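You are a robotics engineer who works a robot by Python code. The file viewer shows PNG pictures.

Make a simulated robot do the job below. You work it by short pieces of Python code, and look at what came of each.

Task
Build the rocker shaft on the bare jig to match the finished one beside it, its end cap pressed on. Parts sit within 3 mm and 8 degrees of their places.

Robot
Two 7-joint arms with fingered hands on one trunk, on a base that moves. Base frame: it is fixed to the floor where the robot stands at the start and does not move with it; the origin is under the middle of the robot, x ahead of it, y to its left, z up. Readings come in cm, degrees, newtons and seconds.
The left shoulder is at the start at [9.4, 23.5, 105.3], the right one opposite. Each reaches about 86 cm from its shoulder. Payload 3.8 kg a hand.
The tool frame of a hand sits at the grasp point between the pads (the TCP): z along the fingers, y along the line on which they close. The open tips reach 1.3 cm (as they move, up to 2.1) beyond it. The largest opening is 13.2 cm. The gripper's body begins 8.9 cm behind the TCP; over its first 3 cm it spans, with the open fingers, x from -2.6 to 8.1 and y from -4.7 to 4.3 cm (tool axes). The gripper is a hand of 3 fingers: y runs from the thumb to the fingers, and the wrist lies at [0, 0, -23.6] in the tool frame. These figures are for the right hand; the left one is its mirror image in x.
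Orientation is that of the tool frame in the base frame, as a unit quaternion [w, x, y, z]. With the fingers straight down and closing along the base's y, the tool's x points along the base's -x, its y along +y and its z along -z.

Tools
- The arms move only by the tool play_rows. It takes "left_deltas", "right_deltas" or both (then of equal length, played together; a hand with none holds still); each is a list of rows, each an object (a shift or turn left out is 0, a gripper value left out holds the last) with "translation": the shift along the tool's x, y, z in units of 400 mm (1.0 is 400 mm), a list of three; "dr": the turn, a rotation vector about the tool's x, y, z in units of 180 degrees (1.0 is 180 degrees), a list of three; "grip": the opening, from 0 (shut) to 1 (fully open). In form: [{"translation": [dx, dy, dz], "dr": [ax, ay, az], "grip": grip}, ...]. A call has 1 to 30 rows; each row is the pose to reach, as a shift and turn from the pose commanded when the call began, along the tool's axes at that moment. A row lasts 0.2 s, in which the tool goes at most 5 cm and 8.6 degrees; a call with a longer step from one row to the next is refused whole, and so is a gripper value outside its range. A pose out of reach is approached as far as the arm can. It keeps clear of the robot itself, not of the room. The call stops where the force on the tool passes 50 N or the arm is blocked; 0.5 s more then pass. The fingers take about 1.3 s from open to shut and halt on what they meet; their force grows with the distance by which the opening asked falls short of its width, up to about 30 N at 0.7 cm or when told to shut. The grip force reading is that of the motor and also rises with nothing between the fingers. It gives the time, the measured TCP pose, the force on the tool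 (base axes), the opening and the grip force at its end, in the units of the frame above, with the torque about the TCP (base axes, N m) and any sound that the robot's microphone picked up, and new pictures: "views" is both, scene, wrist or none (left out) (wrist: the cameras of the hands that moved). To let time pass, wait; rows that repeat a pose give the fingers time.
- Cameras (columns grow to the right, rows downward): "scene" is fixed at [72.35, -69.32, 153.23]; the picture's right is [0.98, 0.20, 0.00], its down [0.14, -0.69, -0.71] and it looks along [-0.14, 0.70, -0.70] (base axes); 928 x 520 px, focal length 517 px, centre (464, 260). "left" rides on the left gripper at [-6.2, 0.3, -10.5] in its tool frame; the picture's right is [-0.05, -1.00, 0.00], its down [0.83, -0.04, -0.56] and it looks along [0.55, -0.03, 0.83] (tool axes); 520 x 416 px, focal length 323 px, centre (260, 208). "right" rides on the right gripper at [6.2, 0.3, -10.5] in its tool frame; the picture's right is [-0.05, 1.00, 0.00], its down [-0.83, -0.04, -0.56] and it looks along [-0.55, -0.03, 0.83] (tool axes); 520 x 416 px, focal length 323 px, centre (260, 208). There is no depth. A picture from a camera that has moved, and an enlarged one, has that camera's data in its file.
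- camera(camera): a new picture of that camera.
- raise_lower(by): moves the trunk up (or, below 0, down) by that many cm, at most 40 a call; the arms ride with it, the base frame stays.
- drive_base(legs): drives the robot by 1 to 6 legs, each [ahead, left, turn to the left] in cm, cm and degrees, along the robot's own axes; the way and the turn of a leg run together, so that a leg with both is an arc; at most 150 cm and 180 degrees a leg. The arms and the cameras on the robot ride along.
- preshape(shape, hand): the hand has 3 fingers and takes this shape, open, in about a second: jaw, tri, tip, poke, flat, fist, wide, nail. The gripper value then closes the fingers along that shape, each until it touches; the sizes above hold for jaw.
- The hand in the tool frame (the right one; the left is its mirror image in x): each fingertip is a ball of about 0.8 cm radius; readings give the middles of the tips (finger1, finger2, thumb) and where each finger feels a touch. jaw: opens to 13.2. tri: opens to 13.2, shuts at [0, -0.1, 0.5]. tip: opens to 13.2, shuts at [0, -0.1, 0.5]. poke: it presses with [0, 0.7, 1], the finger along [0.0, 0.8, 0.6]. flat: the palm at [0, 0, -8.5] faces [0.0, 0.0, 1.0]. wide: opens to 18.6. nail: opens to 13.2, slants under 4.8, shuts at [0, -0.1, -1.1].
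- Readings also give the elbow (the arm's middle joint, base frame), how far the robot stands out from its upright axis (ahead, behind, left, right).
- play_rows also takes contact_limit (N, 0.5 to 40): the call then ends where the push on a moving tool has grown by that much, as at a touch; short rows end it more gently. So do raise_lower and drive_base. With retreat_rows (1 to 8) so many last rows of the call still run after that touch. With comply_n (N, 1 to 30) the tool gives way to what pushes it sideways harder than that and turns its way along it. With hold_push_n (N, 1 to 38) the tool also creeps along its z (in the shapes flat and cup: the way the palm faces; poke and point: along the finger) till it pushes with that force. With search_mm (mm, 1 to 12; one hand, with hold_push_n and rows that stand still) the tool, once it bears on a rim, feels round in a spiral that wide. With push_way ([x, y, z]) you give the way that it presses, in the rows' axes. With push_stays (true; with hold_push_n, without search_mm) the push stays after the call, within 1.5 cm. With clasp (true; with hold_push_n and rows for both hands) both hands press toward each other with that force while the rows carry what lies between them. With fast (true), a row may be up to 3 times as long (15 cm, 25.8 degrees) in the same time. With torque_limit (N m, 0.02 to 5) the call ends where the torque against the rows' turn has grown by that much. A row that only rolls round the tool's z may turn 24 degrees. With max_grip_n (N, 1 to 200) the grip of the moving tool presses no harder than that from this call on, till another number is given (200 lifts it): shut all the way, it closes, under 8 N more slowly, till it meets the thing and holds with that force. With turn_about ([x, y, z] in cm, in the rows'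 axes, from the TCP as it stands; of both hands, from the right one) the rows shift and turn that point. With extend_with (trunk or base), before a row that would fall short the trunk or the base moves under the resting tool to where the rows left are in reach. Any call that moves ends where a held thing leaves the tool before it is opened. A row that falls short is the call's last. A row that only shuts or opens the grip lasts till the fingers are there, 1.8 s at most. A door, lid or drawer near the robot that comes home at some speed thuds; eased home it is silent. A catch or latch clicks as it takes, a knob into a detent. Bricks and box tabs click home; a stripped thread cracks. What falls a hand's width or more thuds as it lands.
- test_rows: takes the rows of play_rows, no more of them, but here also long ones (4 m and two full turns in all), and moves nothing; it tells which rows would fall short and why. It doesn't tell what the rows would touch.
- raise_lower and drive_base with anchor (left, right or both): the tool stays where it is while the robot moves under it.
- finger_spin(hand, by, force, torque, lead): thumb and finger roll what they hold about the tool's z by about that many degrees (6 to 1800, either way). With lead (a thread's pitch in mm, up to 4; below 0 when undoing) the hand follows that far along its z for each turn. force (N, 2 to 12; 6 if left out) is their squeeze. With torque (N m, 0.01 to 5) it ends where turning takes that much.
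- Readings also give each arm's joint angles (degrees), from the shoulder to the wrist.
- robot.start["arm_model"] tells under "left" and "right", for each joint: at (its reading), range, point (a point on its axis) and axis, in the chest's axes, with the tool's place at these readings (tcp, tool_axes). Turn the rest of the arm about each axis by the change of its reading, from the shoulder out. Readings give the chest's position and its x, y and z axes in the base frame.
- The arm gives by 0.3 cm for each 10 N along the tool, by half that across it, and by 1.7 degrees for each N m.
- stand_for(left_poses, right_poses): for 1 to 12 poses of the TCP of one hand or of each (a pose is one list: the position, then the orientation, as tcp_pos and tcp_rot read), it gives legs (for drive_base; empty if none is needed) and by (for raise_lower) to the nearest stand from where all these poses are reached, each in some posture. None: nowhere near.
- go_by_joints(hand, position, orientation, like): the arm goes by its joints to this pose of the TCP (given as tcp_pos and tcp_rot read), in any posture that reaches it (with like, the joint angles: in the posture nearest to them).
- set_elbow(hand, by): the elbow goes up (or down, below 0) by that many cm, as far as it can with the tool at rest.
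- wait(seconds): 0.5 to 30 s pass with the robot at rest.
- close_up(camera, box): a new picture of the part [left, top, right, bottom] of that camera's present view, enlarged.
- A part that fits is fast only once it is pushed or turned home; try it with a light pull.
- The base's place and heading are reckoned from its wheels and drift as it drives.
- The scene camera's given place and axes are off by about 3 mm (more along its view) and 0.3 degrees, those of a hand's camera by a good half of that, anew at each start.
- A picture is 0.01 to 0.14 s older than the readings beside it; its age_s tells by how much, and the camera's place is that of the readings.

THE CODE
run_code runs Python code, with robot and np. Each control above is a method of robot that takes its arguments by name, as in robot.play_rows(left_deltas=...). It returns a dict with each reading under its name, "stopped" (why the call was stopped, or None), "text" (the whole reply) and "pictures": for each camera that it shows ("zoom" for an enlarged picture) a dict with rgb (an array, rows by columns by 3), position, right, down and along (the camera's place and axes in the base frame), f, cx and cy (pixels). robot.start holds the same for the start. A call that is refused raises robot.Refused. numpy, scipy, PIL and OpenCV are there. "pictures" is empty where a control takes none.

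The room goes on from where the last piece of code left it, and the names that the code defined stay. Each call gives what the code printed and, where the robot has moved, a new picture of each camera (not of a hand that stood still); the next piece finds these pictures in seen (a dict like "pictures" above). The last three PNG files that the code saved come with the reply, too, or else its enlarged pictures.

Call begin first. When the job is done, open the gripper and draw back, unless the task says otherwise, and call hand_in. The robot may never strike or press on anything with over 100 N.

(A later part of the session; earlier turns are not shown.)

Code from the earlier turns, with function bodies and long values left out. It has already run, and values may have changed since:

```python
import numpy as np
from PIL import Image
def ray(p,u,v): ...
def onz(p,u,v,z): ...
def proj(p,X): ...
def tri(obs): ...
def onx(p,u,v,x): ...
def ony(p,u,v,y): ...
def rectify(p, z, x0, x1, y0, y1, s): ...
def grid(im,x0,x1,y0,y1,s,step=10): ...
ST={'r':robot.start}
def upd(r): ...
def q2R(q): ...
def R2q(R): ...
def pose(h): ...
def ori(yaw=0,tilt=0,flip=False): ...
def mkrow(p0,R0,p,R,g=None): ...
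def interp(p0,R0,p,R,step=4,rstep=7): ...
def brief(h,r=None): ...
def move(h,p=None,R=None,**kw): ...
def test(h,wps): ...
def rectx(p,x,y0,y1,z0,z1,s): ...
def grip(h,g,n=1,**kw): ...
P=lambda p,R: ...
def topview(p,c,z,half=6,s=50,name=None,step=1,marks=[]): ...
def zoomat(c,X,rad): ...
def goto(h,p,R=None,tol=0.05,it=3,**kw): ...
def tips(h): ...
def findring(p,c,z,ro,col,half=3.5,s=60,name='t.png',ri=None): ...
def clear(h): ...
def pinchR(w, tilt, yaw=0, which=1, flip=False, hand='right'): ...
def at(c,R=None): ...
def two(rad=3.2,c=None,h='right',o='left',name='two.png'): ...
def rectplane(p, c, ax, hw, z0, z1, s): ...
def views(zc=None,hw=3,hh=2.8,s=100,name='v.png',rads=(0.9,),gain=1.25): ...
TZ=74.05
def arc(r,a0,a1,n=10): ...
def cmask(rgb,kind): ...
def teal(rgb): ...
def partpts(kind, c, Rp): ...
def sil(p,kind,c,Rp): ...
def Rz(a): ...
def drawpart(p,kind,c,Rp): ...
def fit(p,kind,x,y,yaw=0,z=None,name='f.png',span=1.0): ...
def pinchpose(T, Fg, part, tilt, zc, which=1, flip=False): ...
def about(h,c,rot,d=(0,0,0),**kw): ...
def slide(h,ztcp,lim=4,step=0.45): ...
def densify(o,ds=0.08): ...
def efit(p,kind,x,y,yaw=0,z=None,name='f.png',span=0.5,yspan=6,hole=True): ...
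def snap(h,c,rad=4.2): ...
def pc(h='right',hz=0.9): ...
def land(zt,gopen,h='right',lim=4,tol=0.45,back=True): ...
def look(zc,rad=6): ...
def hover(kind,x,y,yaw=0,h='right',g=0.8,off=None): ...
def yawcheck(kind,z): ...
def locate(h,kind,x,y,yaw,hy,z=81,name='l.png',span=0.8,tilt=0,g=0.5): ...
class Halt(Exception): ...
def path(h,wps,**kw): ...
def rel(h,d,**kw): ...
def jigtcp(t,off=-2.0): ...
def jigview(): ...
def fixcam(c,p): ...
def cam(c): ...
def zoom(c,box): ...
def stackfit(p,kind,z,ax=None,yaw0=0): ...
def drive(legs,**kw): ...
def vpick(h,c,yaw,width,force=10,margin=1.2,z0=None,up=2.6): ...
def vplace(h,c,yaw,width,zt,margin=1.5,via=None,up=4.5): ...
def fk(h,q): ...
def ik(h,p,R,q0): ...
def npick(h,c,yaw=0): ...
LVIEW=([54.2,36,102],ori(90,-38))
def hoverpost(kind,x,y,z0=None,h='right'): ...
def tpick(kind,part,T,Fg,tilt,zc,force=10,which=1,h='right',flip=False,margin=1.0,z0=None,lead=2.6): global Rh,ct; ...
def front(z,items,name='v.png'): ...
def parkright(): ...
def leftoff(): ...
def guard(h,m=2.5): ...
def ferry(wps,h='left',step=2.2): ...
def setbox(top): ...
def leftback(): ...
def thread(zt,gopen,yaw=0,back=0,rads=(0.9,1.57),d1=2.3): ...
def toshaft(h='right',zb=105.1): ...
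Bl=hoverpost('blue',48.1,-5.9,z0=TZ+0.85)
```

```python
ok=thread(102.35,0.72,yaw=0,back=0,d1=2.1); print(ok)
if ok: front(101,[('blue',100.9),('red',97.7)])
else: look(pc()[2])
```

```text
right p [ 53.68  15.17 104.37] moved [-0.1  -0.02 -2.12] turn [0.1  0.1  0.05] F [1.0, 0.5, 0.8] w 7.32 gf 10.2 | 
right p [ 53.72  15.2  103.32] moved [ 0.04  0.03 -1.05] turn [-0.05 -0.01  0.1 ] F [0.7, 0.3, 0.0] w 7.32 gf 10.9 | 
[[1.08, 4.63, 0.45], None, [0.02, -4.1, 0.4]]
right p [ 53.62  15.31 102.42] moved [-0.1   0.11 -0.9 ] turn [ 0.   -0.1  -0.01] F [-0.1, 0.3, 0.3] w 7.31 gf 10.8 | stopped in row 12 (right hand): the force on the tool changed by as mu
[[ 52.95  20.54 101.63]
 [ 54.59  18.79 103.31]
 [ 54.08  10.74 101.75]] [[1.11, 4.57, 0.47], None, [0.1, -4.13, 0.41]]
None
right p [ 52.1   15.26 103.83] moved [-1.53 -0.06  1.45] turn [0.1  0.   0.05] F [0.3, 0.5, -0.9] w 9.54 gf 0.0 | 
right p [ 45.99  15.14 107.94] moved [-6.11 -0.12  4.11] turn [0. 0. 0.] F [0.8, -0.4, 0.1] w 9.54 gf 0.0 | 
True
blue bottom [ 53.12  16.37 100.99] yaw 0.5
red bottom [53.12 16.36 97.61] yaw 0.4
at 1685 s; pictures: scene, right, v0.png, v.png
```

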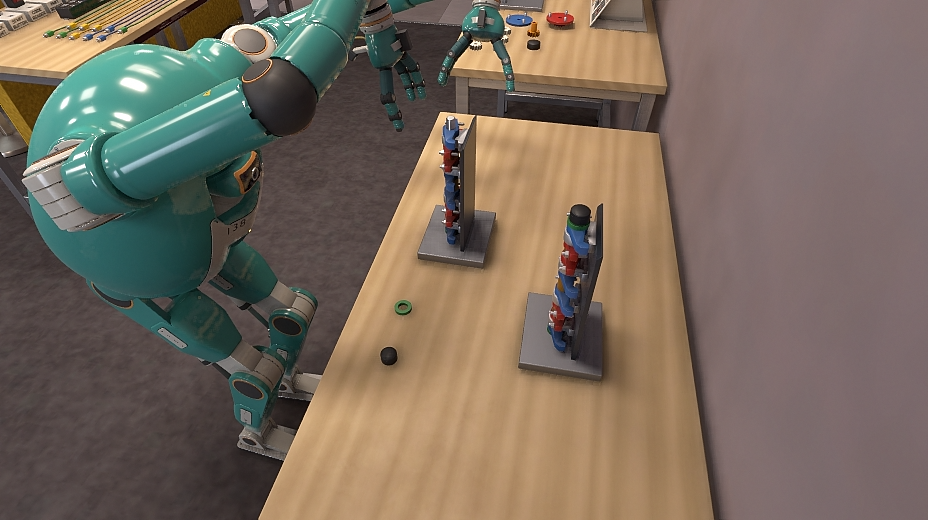

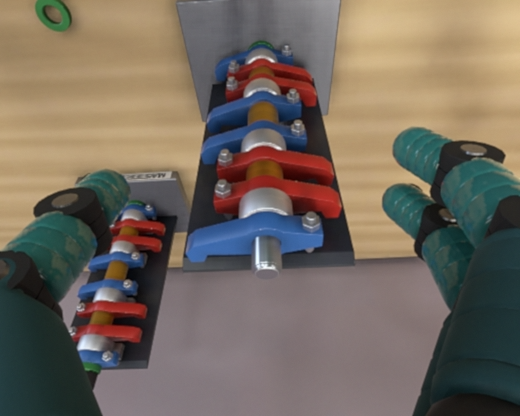

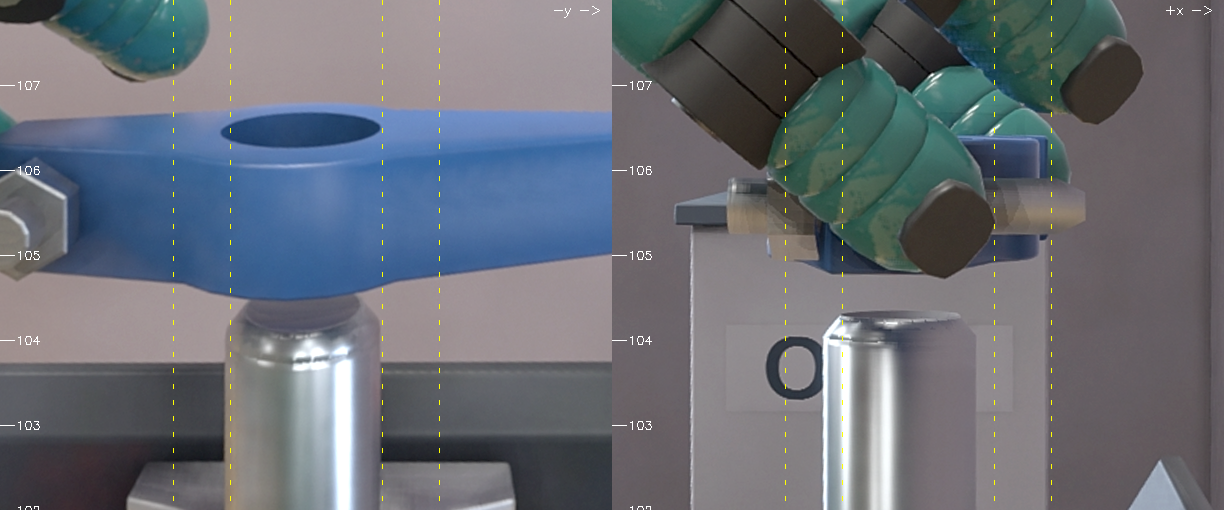

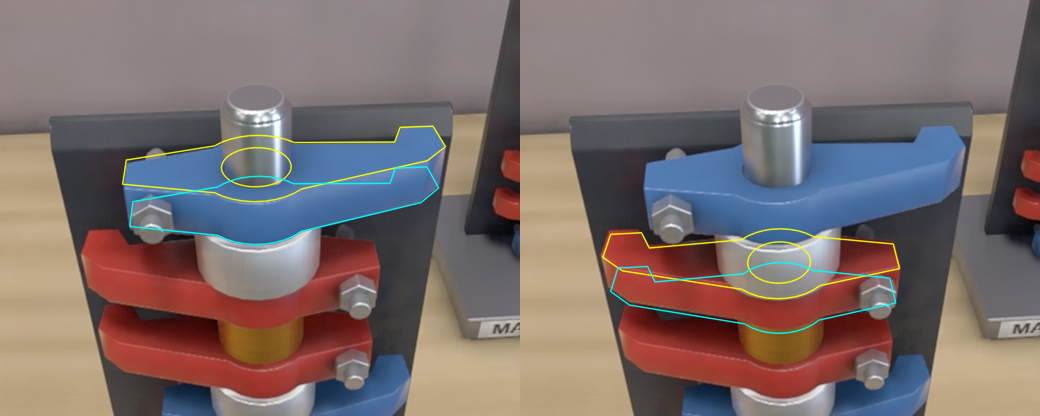

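```python
setbox(102.4)
print(test('right',[([46,16,110],ori(0,5)),([53.1,16.3,109],ori(0,0)),([53.1,16.3,101.5],ori(0,0))]))
path('right',[([44,2,100],ori(0,12)),([46,-6,86],ori(0,10))],step=3.5,quiet=True)
W=hover('green',48,-6.2,0,g=0.5); print(W); brief('right')
```

```text
right hand would fall short: row 2 (row 2: the arm is stretched; short by 0.7 cm and 0.0 degrees; another posture of the arm reaches the last pose; with extend_with the robot looks for a place from which the rows are in reach)
right fingertips at the last pose, as now bent (base frame): [[51.8, 22.2, 101.0], [54.2, 22.1, 100.9], [53.0, 10.6, 101.1]]
efit green [47.99 -6.09  0.28] score 0.96
[47.99 -6.09  0.28]
right p [46.57 -6.12 80.71] z [ 0.17  0.01 -0.99] y [-0.    1.    0.01] F [0.4, 0.0, 0.1] w 6.09 gf 0.1 J [105.6, 53.5, -78.2, 116.7, 76.5, -82.6, -2.2] el [38.02, -35.86, 107.71] stop None
at 1689 s; pictures: scene, right, a.png
```

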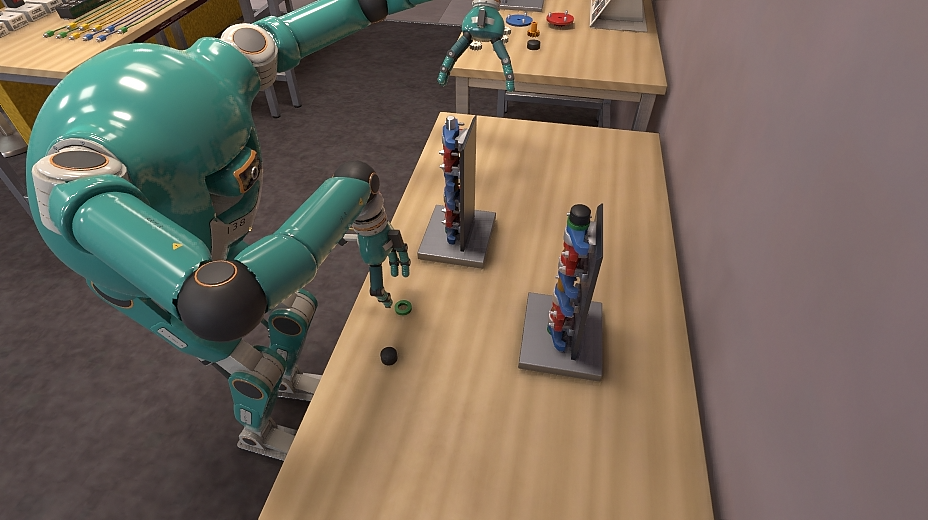

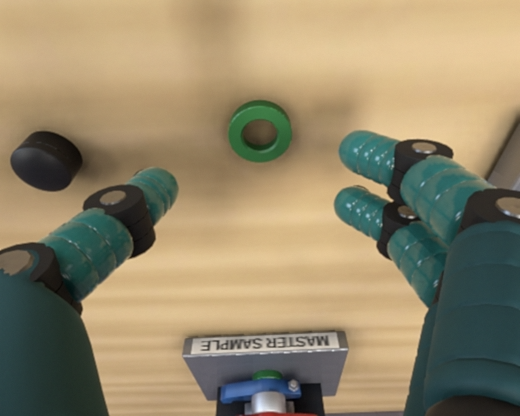

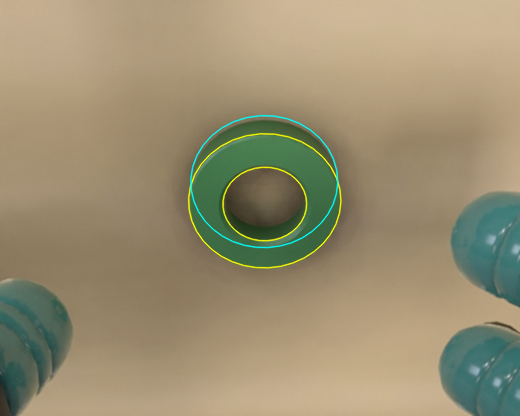

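```python
r=ST['r']; print(r['chest position'],r['chest axes']); print([k for k in r.keys()])
q=list(R2q(ori(0,0)))
print(robot.stand_for(right_poses=[[53.1,16.3,112]+q,[53.1,16.3,101]+q,[48.3,-18,74.5]+q,[48,-6,73.3]+q])['text'])
for z in (104,106,108): print(z,test('right',[([46,0,100],ori(0,5)),([46,16,107],ori(0,5)),([53.1,16.3,z],ori(0,0))])[:160])
```

```text
[3.93, 1.72, 107.66] [[0.8951, -0.0011, -0.4459], [0.0013, 1.0, 0.0], [0.4459, -0.0006, 0.8951]]
['stopped', 'text', 'time', 'left_tcp_pos', 'left_tcp_rot', 'left_wrist_force', 'left_torque', 'left_grip_width', 'left_grasp_force', 'left_shape', 'left_fingertips', 'left_joint angles', 'left_elbow', 'right_tcp_pos', 'right_tcp_rot', 'right_wrist_force', 'right_torque', 'right_grip_width', 'right_grasp_force', 'right_shape', 'right_fingertips', 'right_joint angles', 'right_elbow', 'trunk travel left (down, up)', 'robot x, y, heading', 'stands out', 'chest position', 'chest axes', 'pictures', 'arm_model', "left joints allow a turn about the tool's z of", "right joints allow a turn about the tool's z of", 'left_mean force', 'right_mean force', 'left hand out of reach, approached as far as the arm can', 'left_touch', 'stopped in row 15 (left hand)', 'stopped in row 5 (left hand)', 'stopped in row 11 (left hand)', 'stopped in row 13 (left hand)', 'right_touch', 'stopped in row 4 (right hand)', 'stopped in row 12 (right hand)', 'stopped in row 9 (right hand)', 'stopped in row 8 (right hand)', 'stopped in row 14 (right hand)', 'stopped in row 10 (right hand)', 'stopped in row 13 (right hand)', 'stopped in row 11 (right hand)', 'stopped in row 5 (right hand)', 'stopped in row 4 (left hand)', 'stopped in row 14 (left hand)', 'stopped in row 10 (left hand)', 'stopped in row 9 (left hand)', 'stopped in row 6 (right hand)',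 'stopped in row 12 (left hand)']
legs: [[15.0, 7.5, 0.0]]
by: 0.0
104 every row is in reach
right fingertips at the last pose, as now bent (base frame): [[51.9, 20.2, 103.4], [54.3, 20.2, 103.4], [53.1, 12.4, 103.5]]
106 every row is in reach
right fingertips at the last pose, as now bent (base frame): [[51.9, 20.2, 105.4], [54.3, 20.2, 105.4], [53.1, 12.4, 105.5]]
108 right hand would fall short: row 3 (row 3: the arm is stretched; short by 0.5 cm and 0.0 degrees; the last pose is in reach with the trunk moved by 5.0 cm; with
at 1689 s; pictures: scene
```

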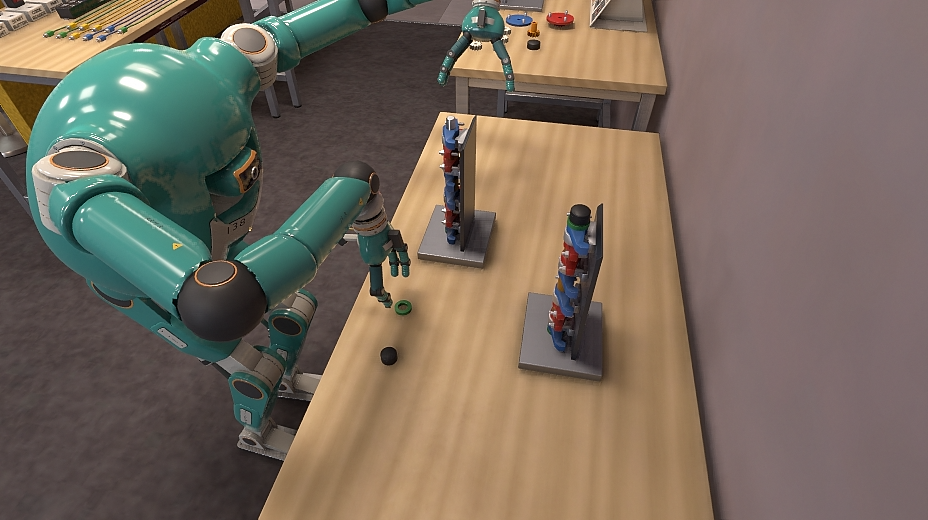

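```python
print(ST['r']['trunk travel left (down, up)'],ST['r']['stands out'])
path('right',[([46.5,-17,85],ori(0,10))],step=3,quiet=True)
drive([[0,10,0]])
move('left',*LVIEW,quiet=True); guard('left'); brief('left')
W=hover('green',48,-6.2,0,g=0.5); print(W); brief('right')
print(test('right',[([46,0,100],ori(0,5)),([46,16,110],ori(0,5)),([53.1,16.3,112],ori(0,0))])[:160])
```

```text
[-37.7, 10.5] [62.6, 28.0, 57.7, 43.4]
base [0.11, 12.19, -0.0] out [62.6, 28.0, 57.8, 52.9] chest [3.91, 11.93, 107.79] None
  clear {'master': (43.1, 'hand'), 'shaft': (20.9, 'hand'), 'plate': (16.5, 'hand'), 'stack': (17.3, 'hand')}
left p [ 54.32  36.12 102.06] z [-0.   -0.61 -0.79] y [-1.   -0.    0.01] F [0.4, 0.1, 0.1] w 13.07 gf 0.0 J [93.4, 79.7, -41.8, 84.5, -56.1, 90.2, 34.5] el [28.17, 61.33, 110.29] stop None
efit green [47.99 -6.08  0.75] score 0.96
[47.99 -6.08  0.75]
right p [46.28 -6.32 80.37] z [ 0.17  0.   -0.99] y [-0.  1.  0.] F [0.3, 0.9, 0.0] w 6.49 gf 0.0 J [98.8, 71.7, -75.5, 124.0, 76.8, -78.4, -13.2] el [31.74, -34.15, 108.58] stop None
every row is in reach
right fingertips at the last pose, as now bent (base frame): [[52.0, 20.5, 111.6], [54.4, 20.5, 111.6], [53.2, 12.2, 111.7]]
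at 1694 s; pictures: scene, right, left, a.png
```

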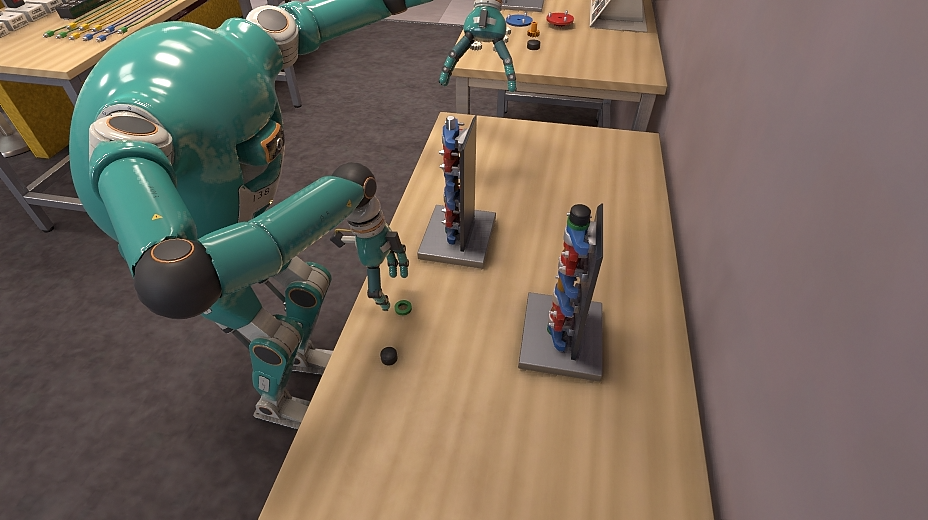

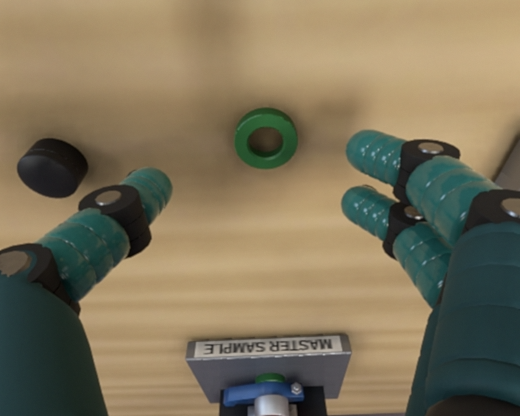

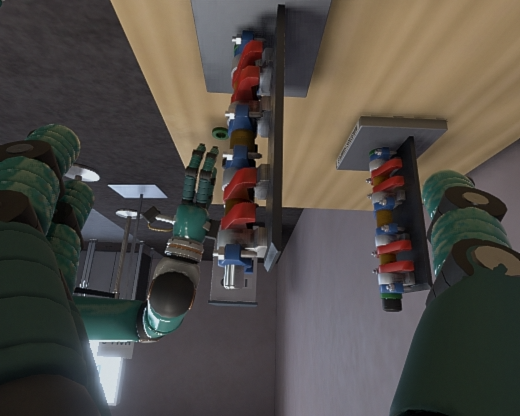

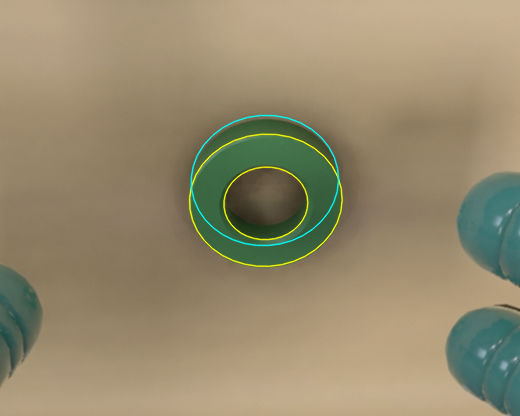

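```python
r=upd(robot.preshape(shape='nail',hand='right')); grip('right',0.345)
pzw=npick('right',W[:2],yaw=0); print(pzw); brief('right')
r=upd(robot.wait(seconds=1.5)); print(r.get('right_touch'))
p,R=pose('right'); zb=p[2]+(TZ-pzw[2])
Pz=zoomat('right',p+[0,0,0.7],4); v=efit(Pz,'green',p[0],p[1],0,z=zb,name='a.png',span=0.5,yspan=0); print(v[:2]-p[:2], zb-p[2])
```

```text
right p [48.26 -6.07 75.04] z [ 0. -0. -1.] y [0. 1. 0.] F [-0.7, -0.4, 0.2] w 4.4 gf 0.1 J [95.3, 64.3, -77.3, 108.7, 82.4, -77.7, -23.2] el [33.77, -31.45, 105.33] stop None
right p [48.16 -6.24 73.77] moved [-0.1  -0.17 -1.27] turn [ 0.11 -0.    0.  ] F [0.1, -1.2, 1.6] w 4.37 gf 0.1 | stopped in row 12 (right hand): the force on the tool changed by as mu
2.69 6.0 [[0.93, 1.65, -0.53], [-0.98, 1.52, -0.94], [-0.03, -1.66, -1.14]]
right p [48.16 -6.28 77.48] moved [ 0.   -0.12  3.08] turn [0. 0. 0.] F [-0.1, 0.1, 0.3] w 2.55 gf 5.7 | 
[[0.84, 1.58, -0.77], [-0.75, 1.42, -0.79], [0.03, -1.72, -1.17]]
[48.22 -6.14 73.7 ]
right p [48.16 -6.28 77.48] z [ 0. -0. -1.] y [0. 1. 0.] F [-0.1, 0.1, 0.3] w 2.55 gf 5.7 J [98.2, 66.0, -76.7, 109.9, 85.4, -79.5, -23.2] el [33.85, -31.83, 106.79] stop None
[[0.81, 1.55, -0.74], [-0.78, 1.29, -0.8], [-0.05, -1.74, -1.13]]
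efit green [48.06 -6.4   2.35] score 0.91
[-0.11 -0.14] 0.3499999999999943
at 1709 s; pictures: scene, right, a.png
```

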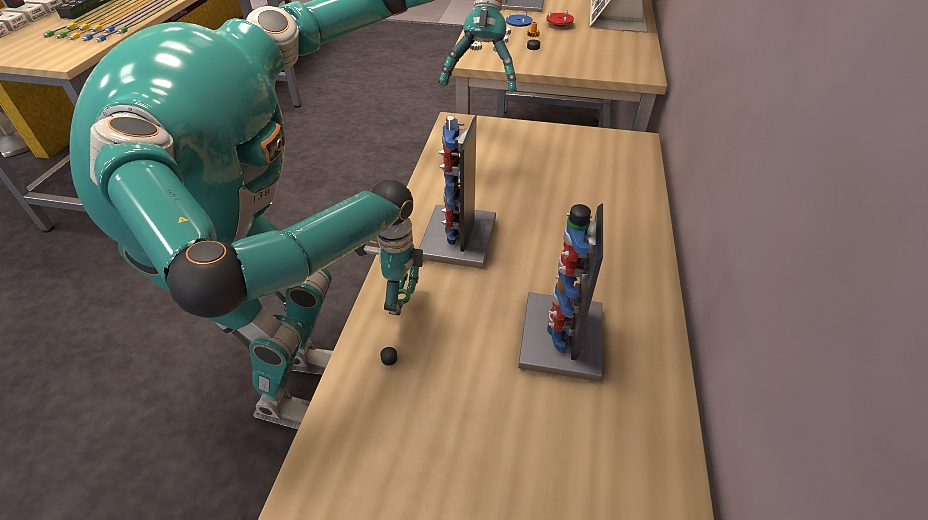

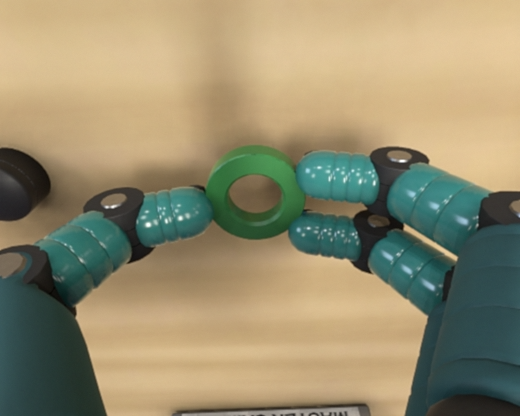

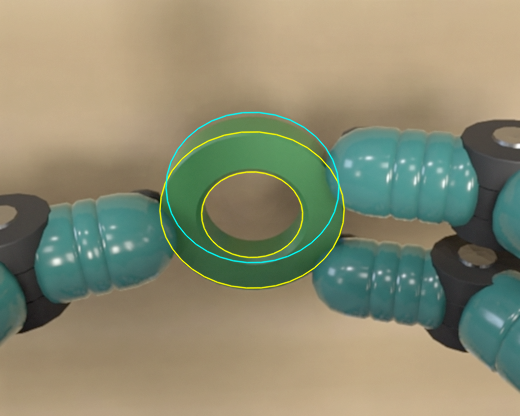

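```python
Rh=ori(0,0); ct=R.T@np.array([v[0]-p[0],v[1]-p[1],0.35])
toshaft()
ps=views(zc=105,hw=3.6,hh=3,s=85,rads=(0.9,1.7)); print(pc(hz=0)); brief('right')
```

```text
right p [ 53.22  16.45 104.7 ] z [-0. -0. -1.] y [-0.01  1.   -0.  ] F [0.4, 0.4, -0.3] w 2.54 gf 6.1 J [137.3, 30.1, -76.8, 62.4, 109.3, -101.6, -25.8] el [38.21, -8.65, 120.99] stop None
[[0.84, 1.53, -0.77], [-0.7, 1.38, -0.88], [-0.1, -1.69, -1.12]]
[ 53.11  16.31 105.05]
right p [ 53.22  16.45 104.7 ] z [-0. -0. -1.] y [-0.01  1.   -0.  ] F [0.4, 0.4, -0.3] w 2.54 gf 6.1 J [137.3, 30.1, -76.8, 62.4, 109.3, -101.6, -25.8] el [38.21, -8.65, 120.99] stop None
at 1719 s; pictures: scene, right, v.png
```

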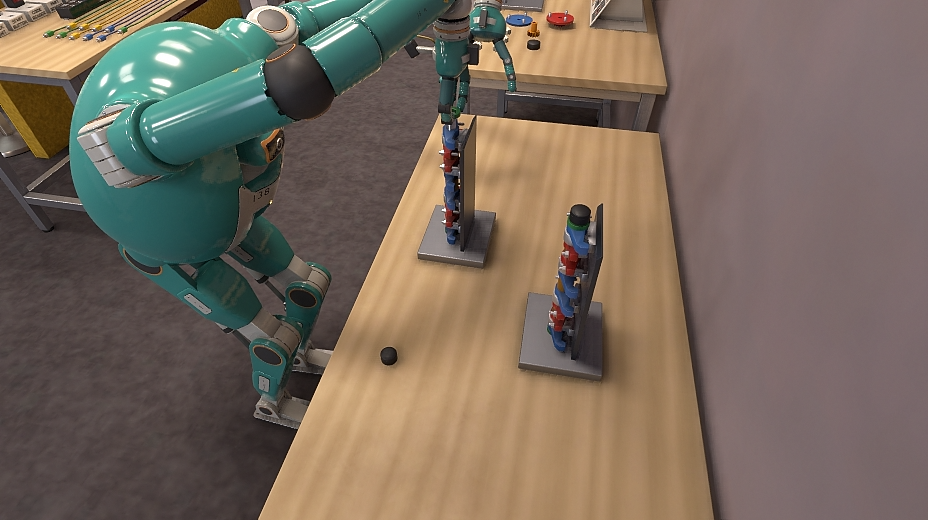

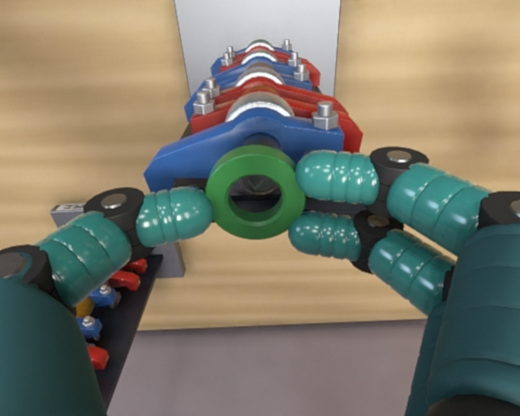

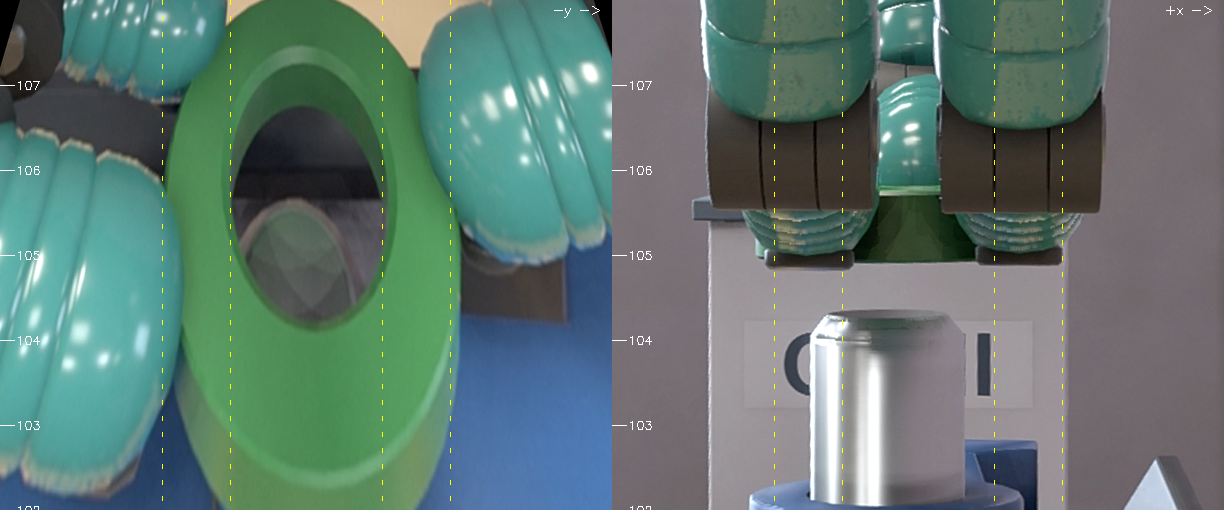

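```python
rel('right',[-0.17,0.11,-0.35],step=0.1)
ps=views(zc=105,hw=3.6,hh=3,s=85,rads=(0.9,1.7),name='v0.png'); print(pc(hz=0)); look(104.6,3)
```

```text
right p [ 53.03  16.42 104.28] moved [-0.19 -0.03 -0.42] turn [-0.   -0.   -0.11] F [0.1, 0.0, 0.2] w 2.54 gf 6.4 | 
[ 52.92  16.28 104.63]
at 1720 s; pictures: scene, right, v0.png, v.png
```

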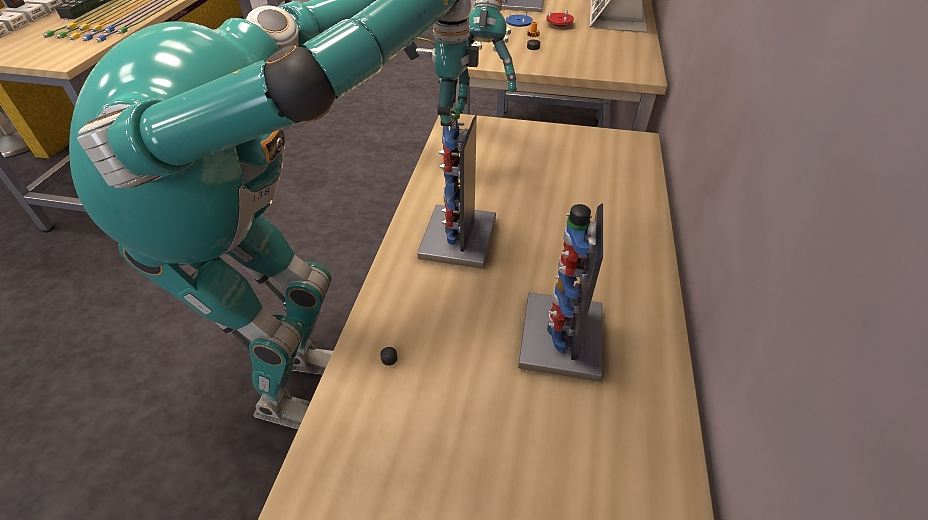

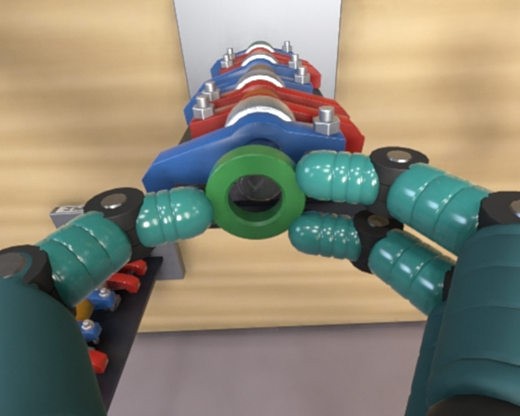

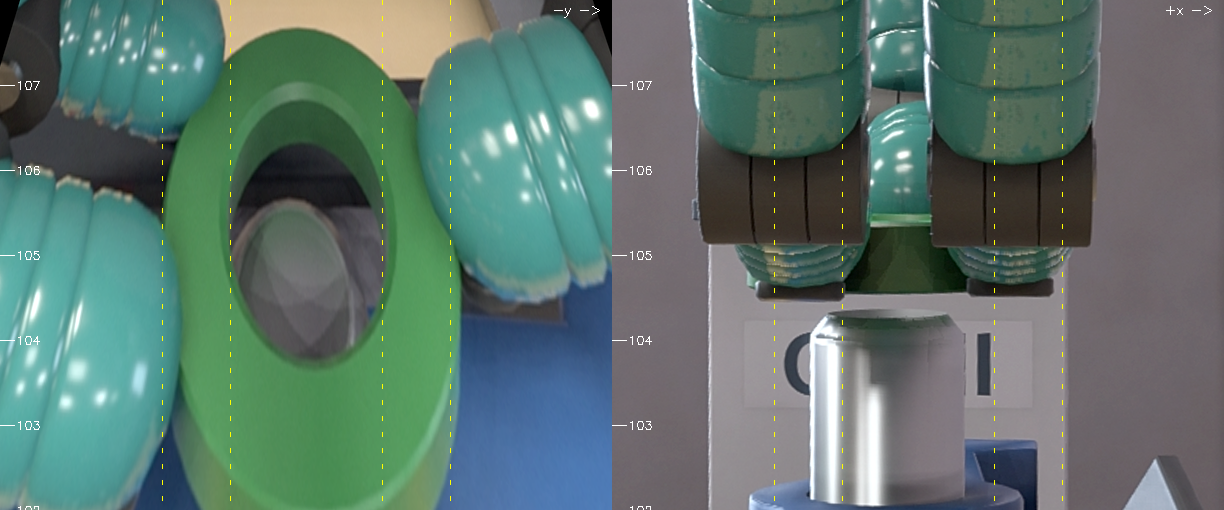

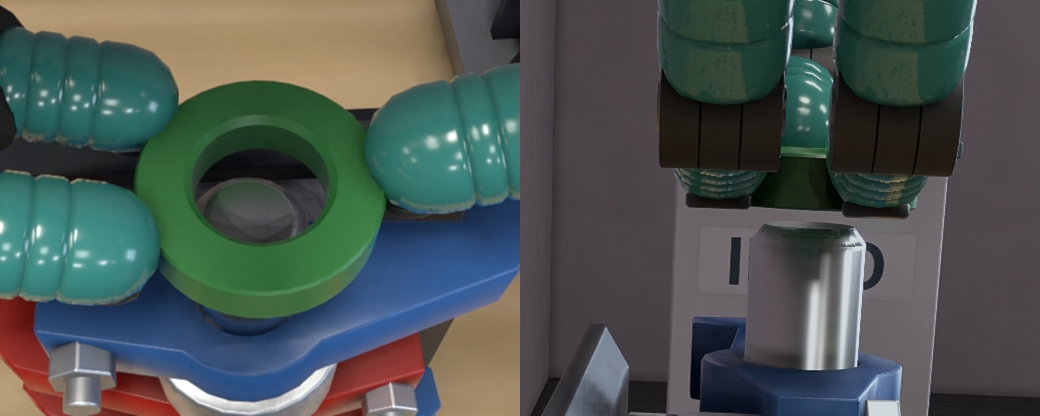

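```python
rel('right',[-0.03,0.14,0],step=0.1)
ps=views(zc=105,hw=3.6,hh=3,s=85,rads=(0.9,1.7)); print(pc(hz=0))
```

```text
right p [ 53.2   16.53 104.33] moved [0.17 0.11 0.05] turn [0. 0. 0.] F [0.5, 0.6, -0.1] w 2.54 gf 6.4 | 
[ 53.09  16.39 104.68]
at 1721 s; pictures: scene, v.png
```

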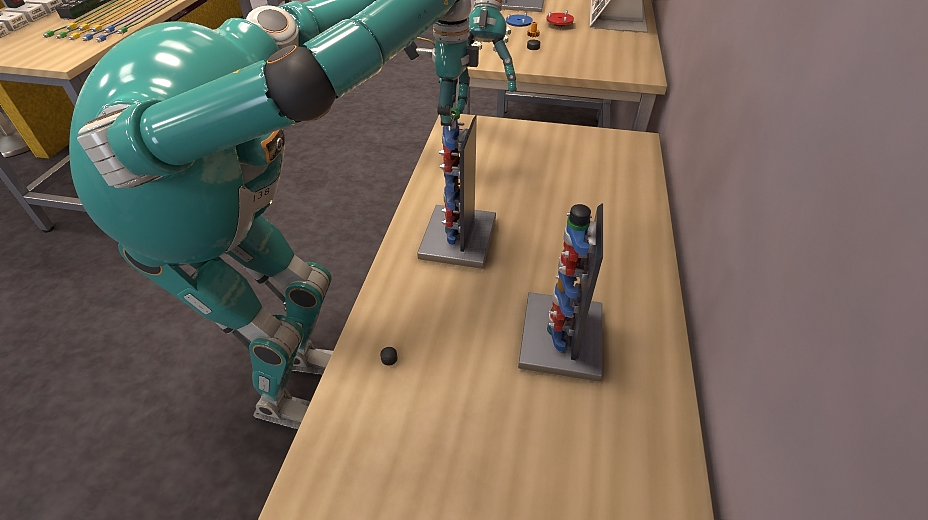

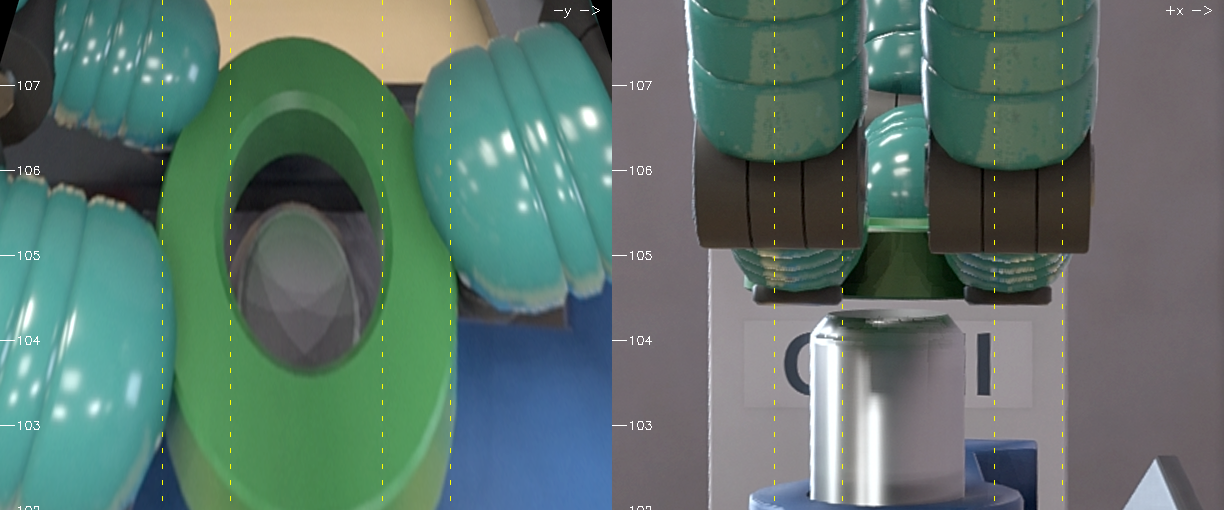

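```python
rel('right',[0,0.03,0],step=0.1)
for i in range(3):
    r=rel('right',[0,0,101.5-pose('right')[0][2]],step=0.12,contact_limit=3.5); print(r.get('right_touch'))
    if pose('right')[0][2]<102.3 or np.linalg.norm(r['right_wrist_force'])>2.5: break
ps=views(zc=103.3,hw=3.6,hh=3,s=85,rads=(0.9,1.7)); print(pc(hz=0))
```

```text
right p [ 52.95  16.59 104.37] moved [-0.25  0.06  0.04] turn [0. 0. 0.] F [-0.4, 0.2, -0.3] w 2.53 gf 6.1 | 
right p [ 53.14  16.52 101.83] moved [ 0.19 -0.07 -2.54] turn [0. 0. 0.] F [-0.1, -0.2, 1.0] w 2.6 gf 6.1 | stopped in row 23 (right hand): the force on the tool changed by as mu
[[0.69, 1.48, -0.68], [-0.66, 1.35, -0.73], [0.0, -1.87, -1.15]]
[ 53.03  16.38 102.18]
at 1726 s; pictures: scene, right, v.png
```

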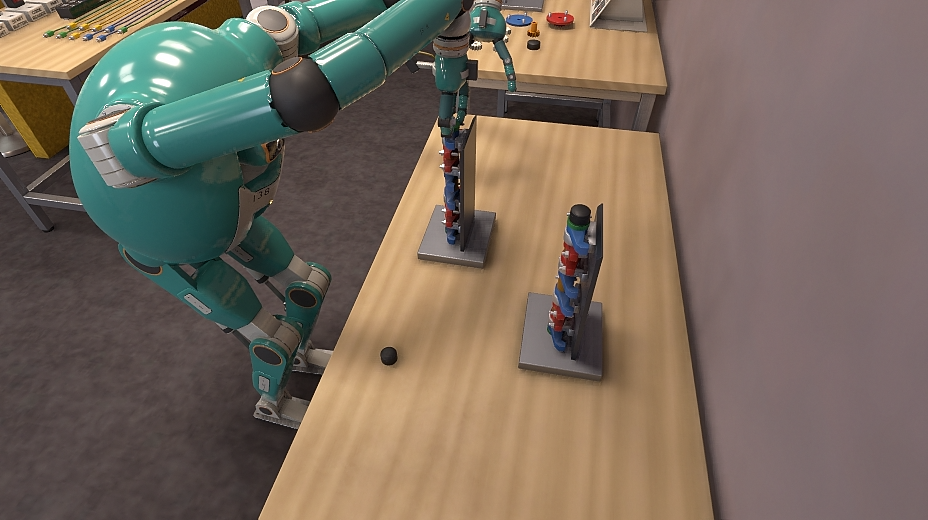

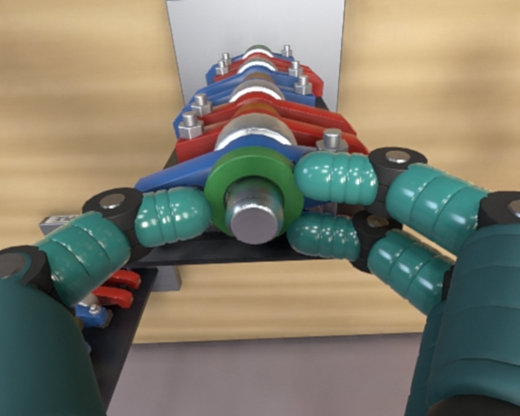

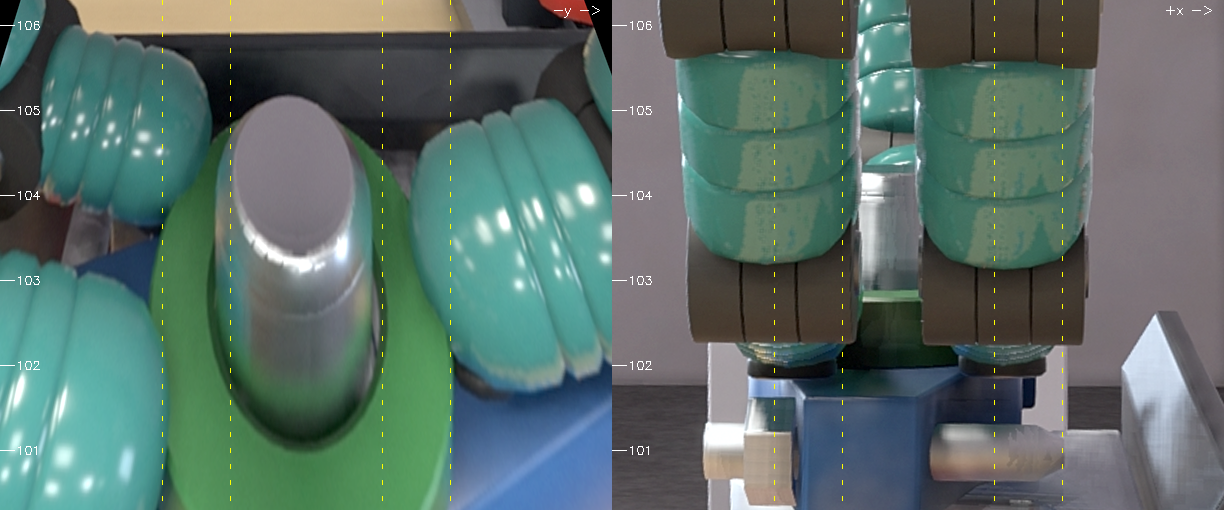

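```python
rel('right',[0,0,0.15],step=0.1)
r=grip('right',0.33); print(r.get('right_touch'))
r=rel('right',[0,0,1.5],step=0.3,contact_limit=5); r=rel('right',[0,0,4],step=1)
rel('right',[-7,0,1],step=2)
r=upd(robot.preshape(shape='jaw',hand='right'))
front(102,[('blue',100.9),('green',102.3)])
ps=views(zc=103,hw=3.6,hh=3,s=85,rads=(0.9,1.7),name='v0.png')
```

```text
right p [ 53.13  16.59 102.03] moved [-0.01  0.07  0.2 ] turn [0. 0. 0.] F [0.1, -0.4, 0.6] w 2.54 gf 6.0 | 
None
right p [ 53.03  16.53 103.56] moved [-0.1  -0.05  1.52] turn [0.   0.   0.11] F [0.3, 0.3, 0.7] w 4.2 gf 0.0 | 
right p [ 52.97  16.66 107.5 ] moved [-0.06  0.13  3.94] turn [-0.   -0.   -0.11] F [0.4, -0.5, -0.5] w 4.21 gf 0.1 | 
right p [ 46.06  16.56 108.66] moved [-6.91 -0.1   1.16] turn [0. 0. 0.] F [0.2, 0.6, 0.5] w 4.21 gf 0.0 | 
blue bottom [ 53.11  16.43 100.9 ] yaw 0.4
green bottom [ 53.13  16.4  102.3 ] yaw 1.0
at 1734 s; pictures: scene, right, v.png, v0.png
```

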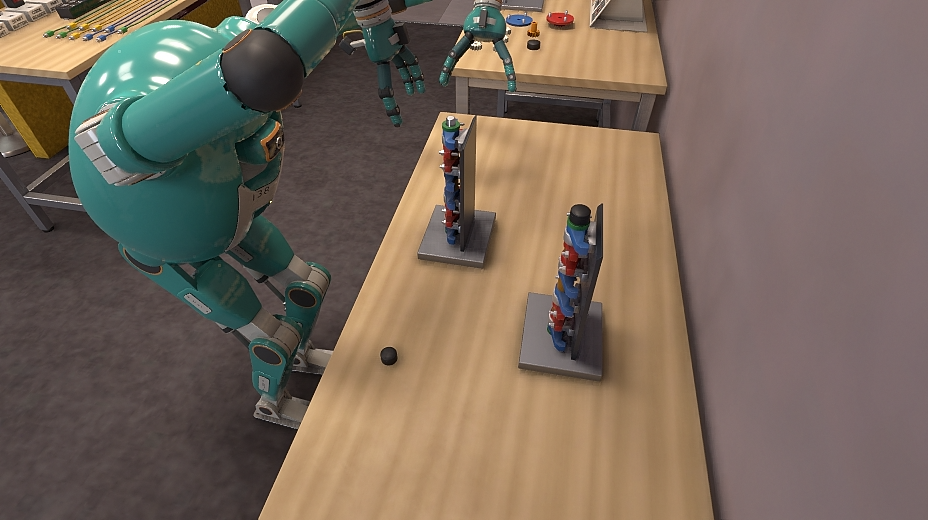

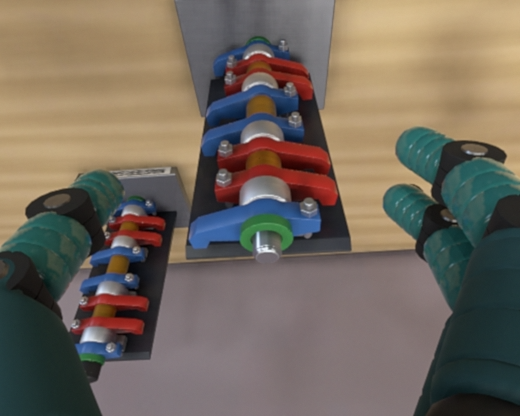

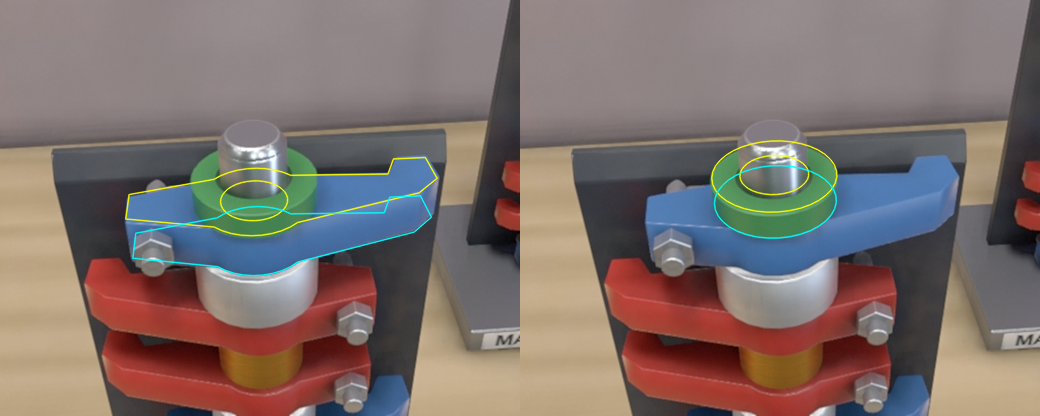

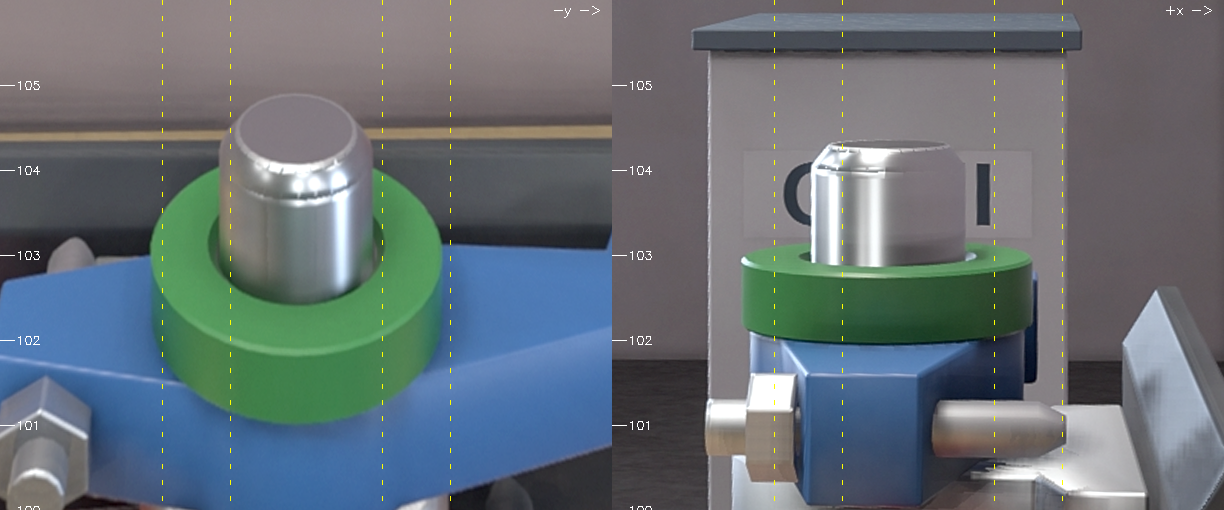

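```python
setbox(103.2)
path('right',[([42,5,97],ori(0,30))],step=2.5,quiet=True,grip=1.0); clear('right')
P=cam('right')
def front_rect(P,ax,y0): 
    return rectplane(P,np.array([ax[0],ax[1],90]),(0,-1),7.5,75,107,22)
a=zoomat('right',[53.1,16.3,90],17); b=zoomat('right',[77.8,-6.85,90],17)
Image.fromarray(np.hstack([front_rect(a,(53.1,16.4),0),front_rect(b,(77.8,-6.85),0)])).save('v.png')
```

```text
clear {'master': (34.0, 'hand'), 'shaft': (13.8, 'hand'), 'plate': (15.4, 'hand'), 'stack': (11.2, 'hand')}
at 1736 s; pictures: scene, right, v.png
```

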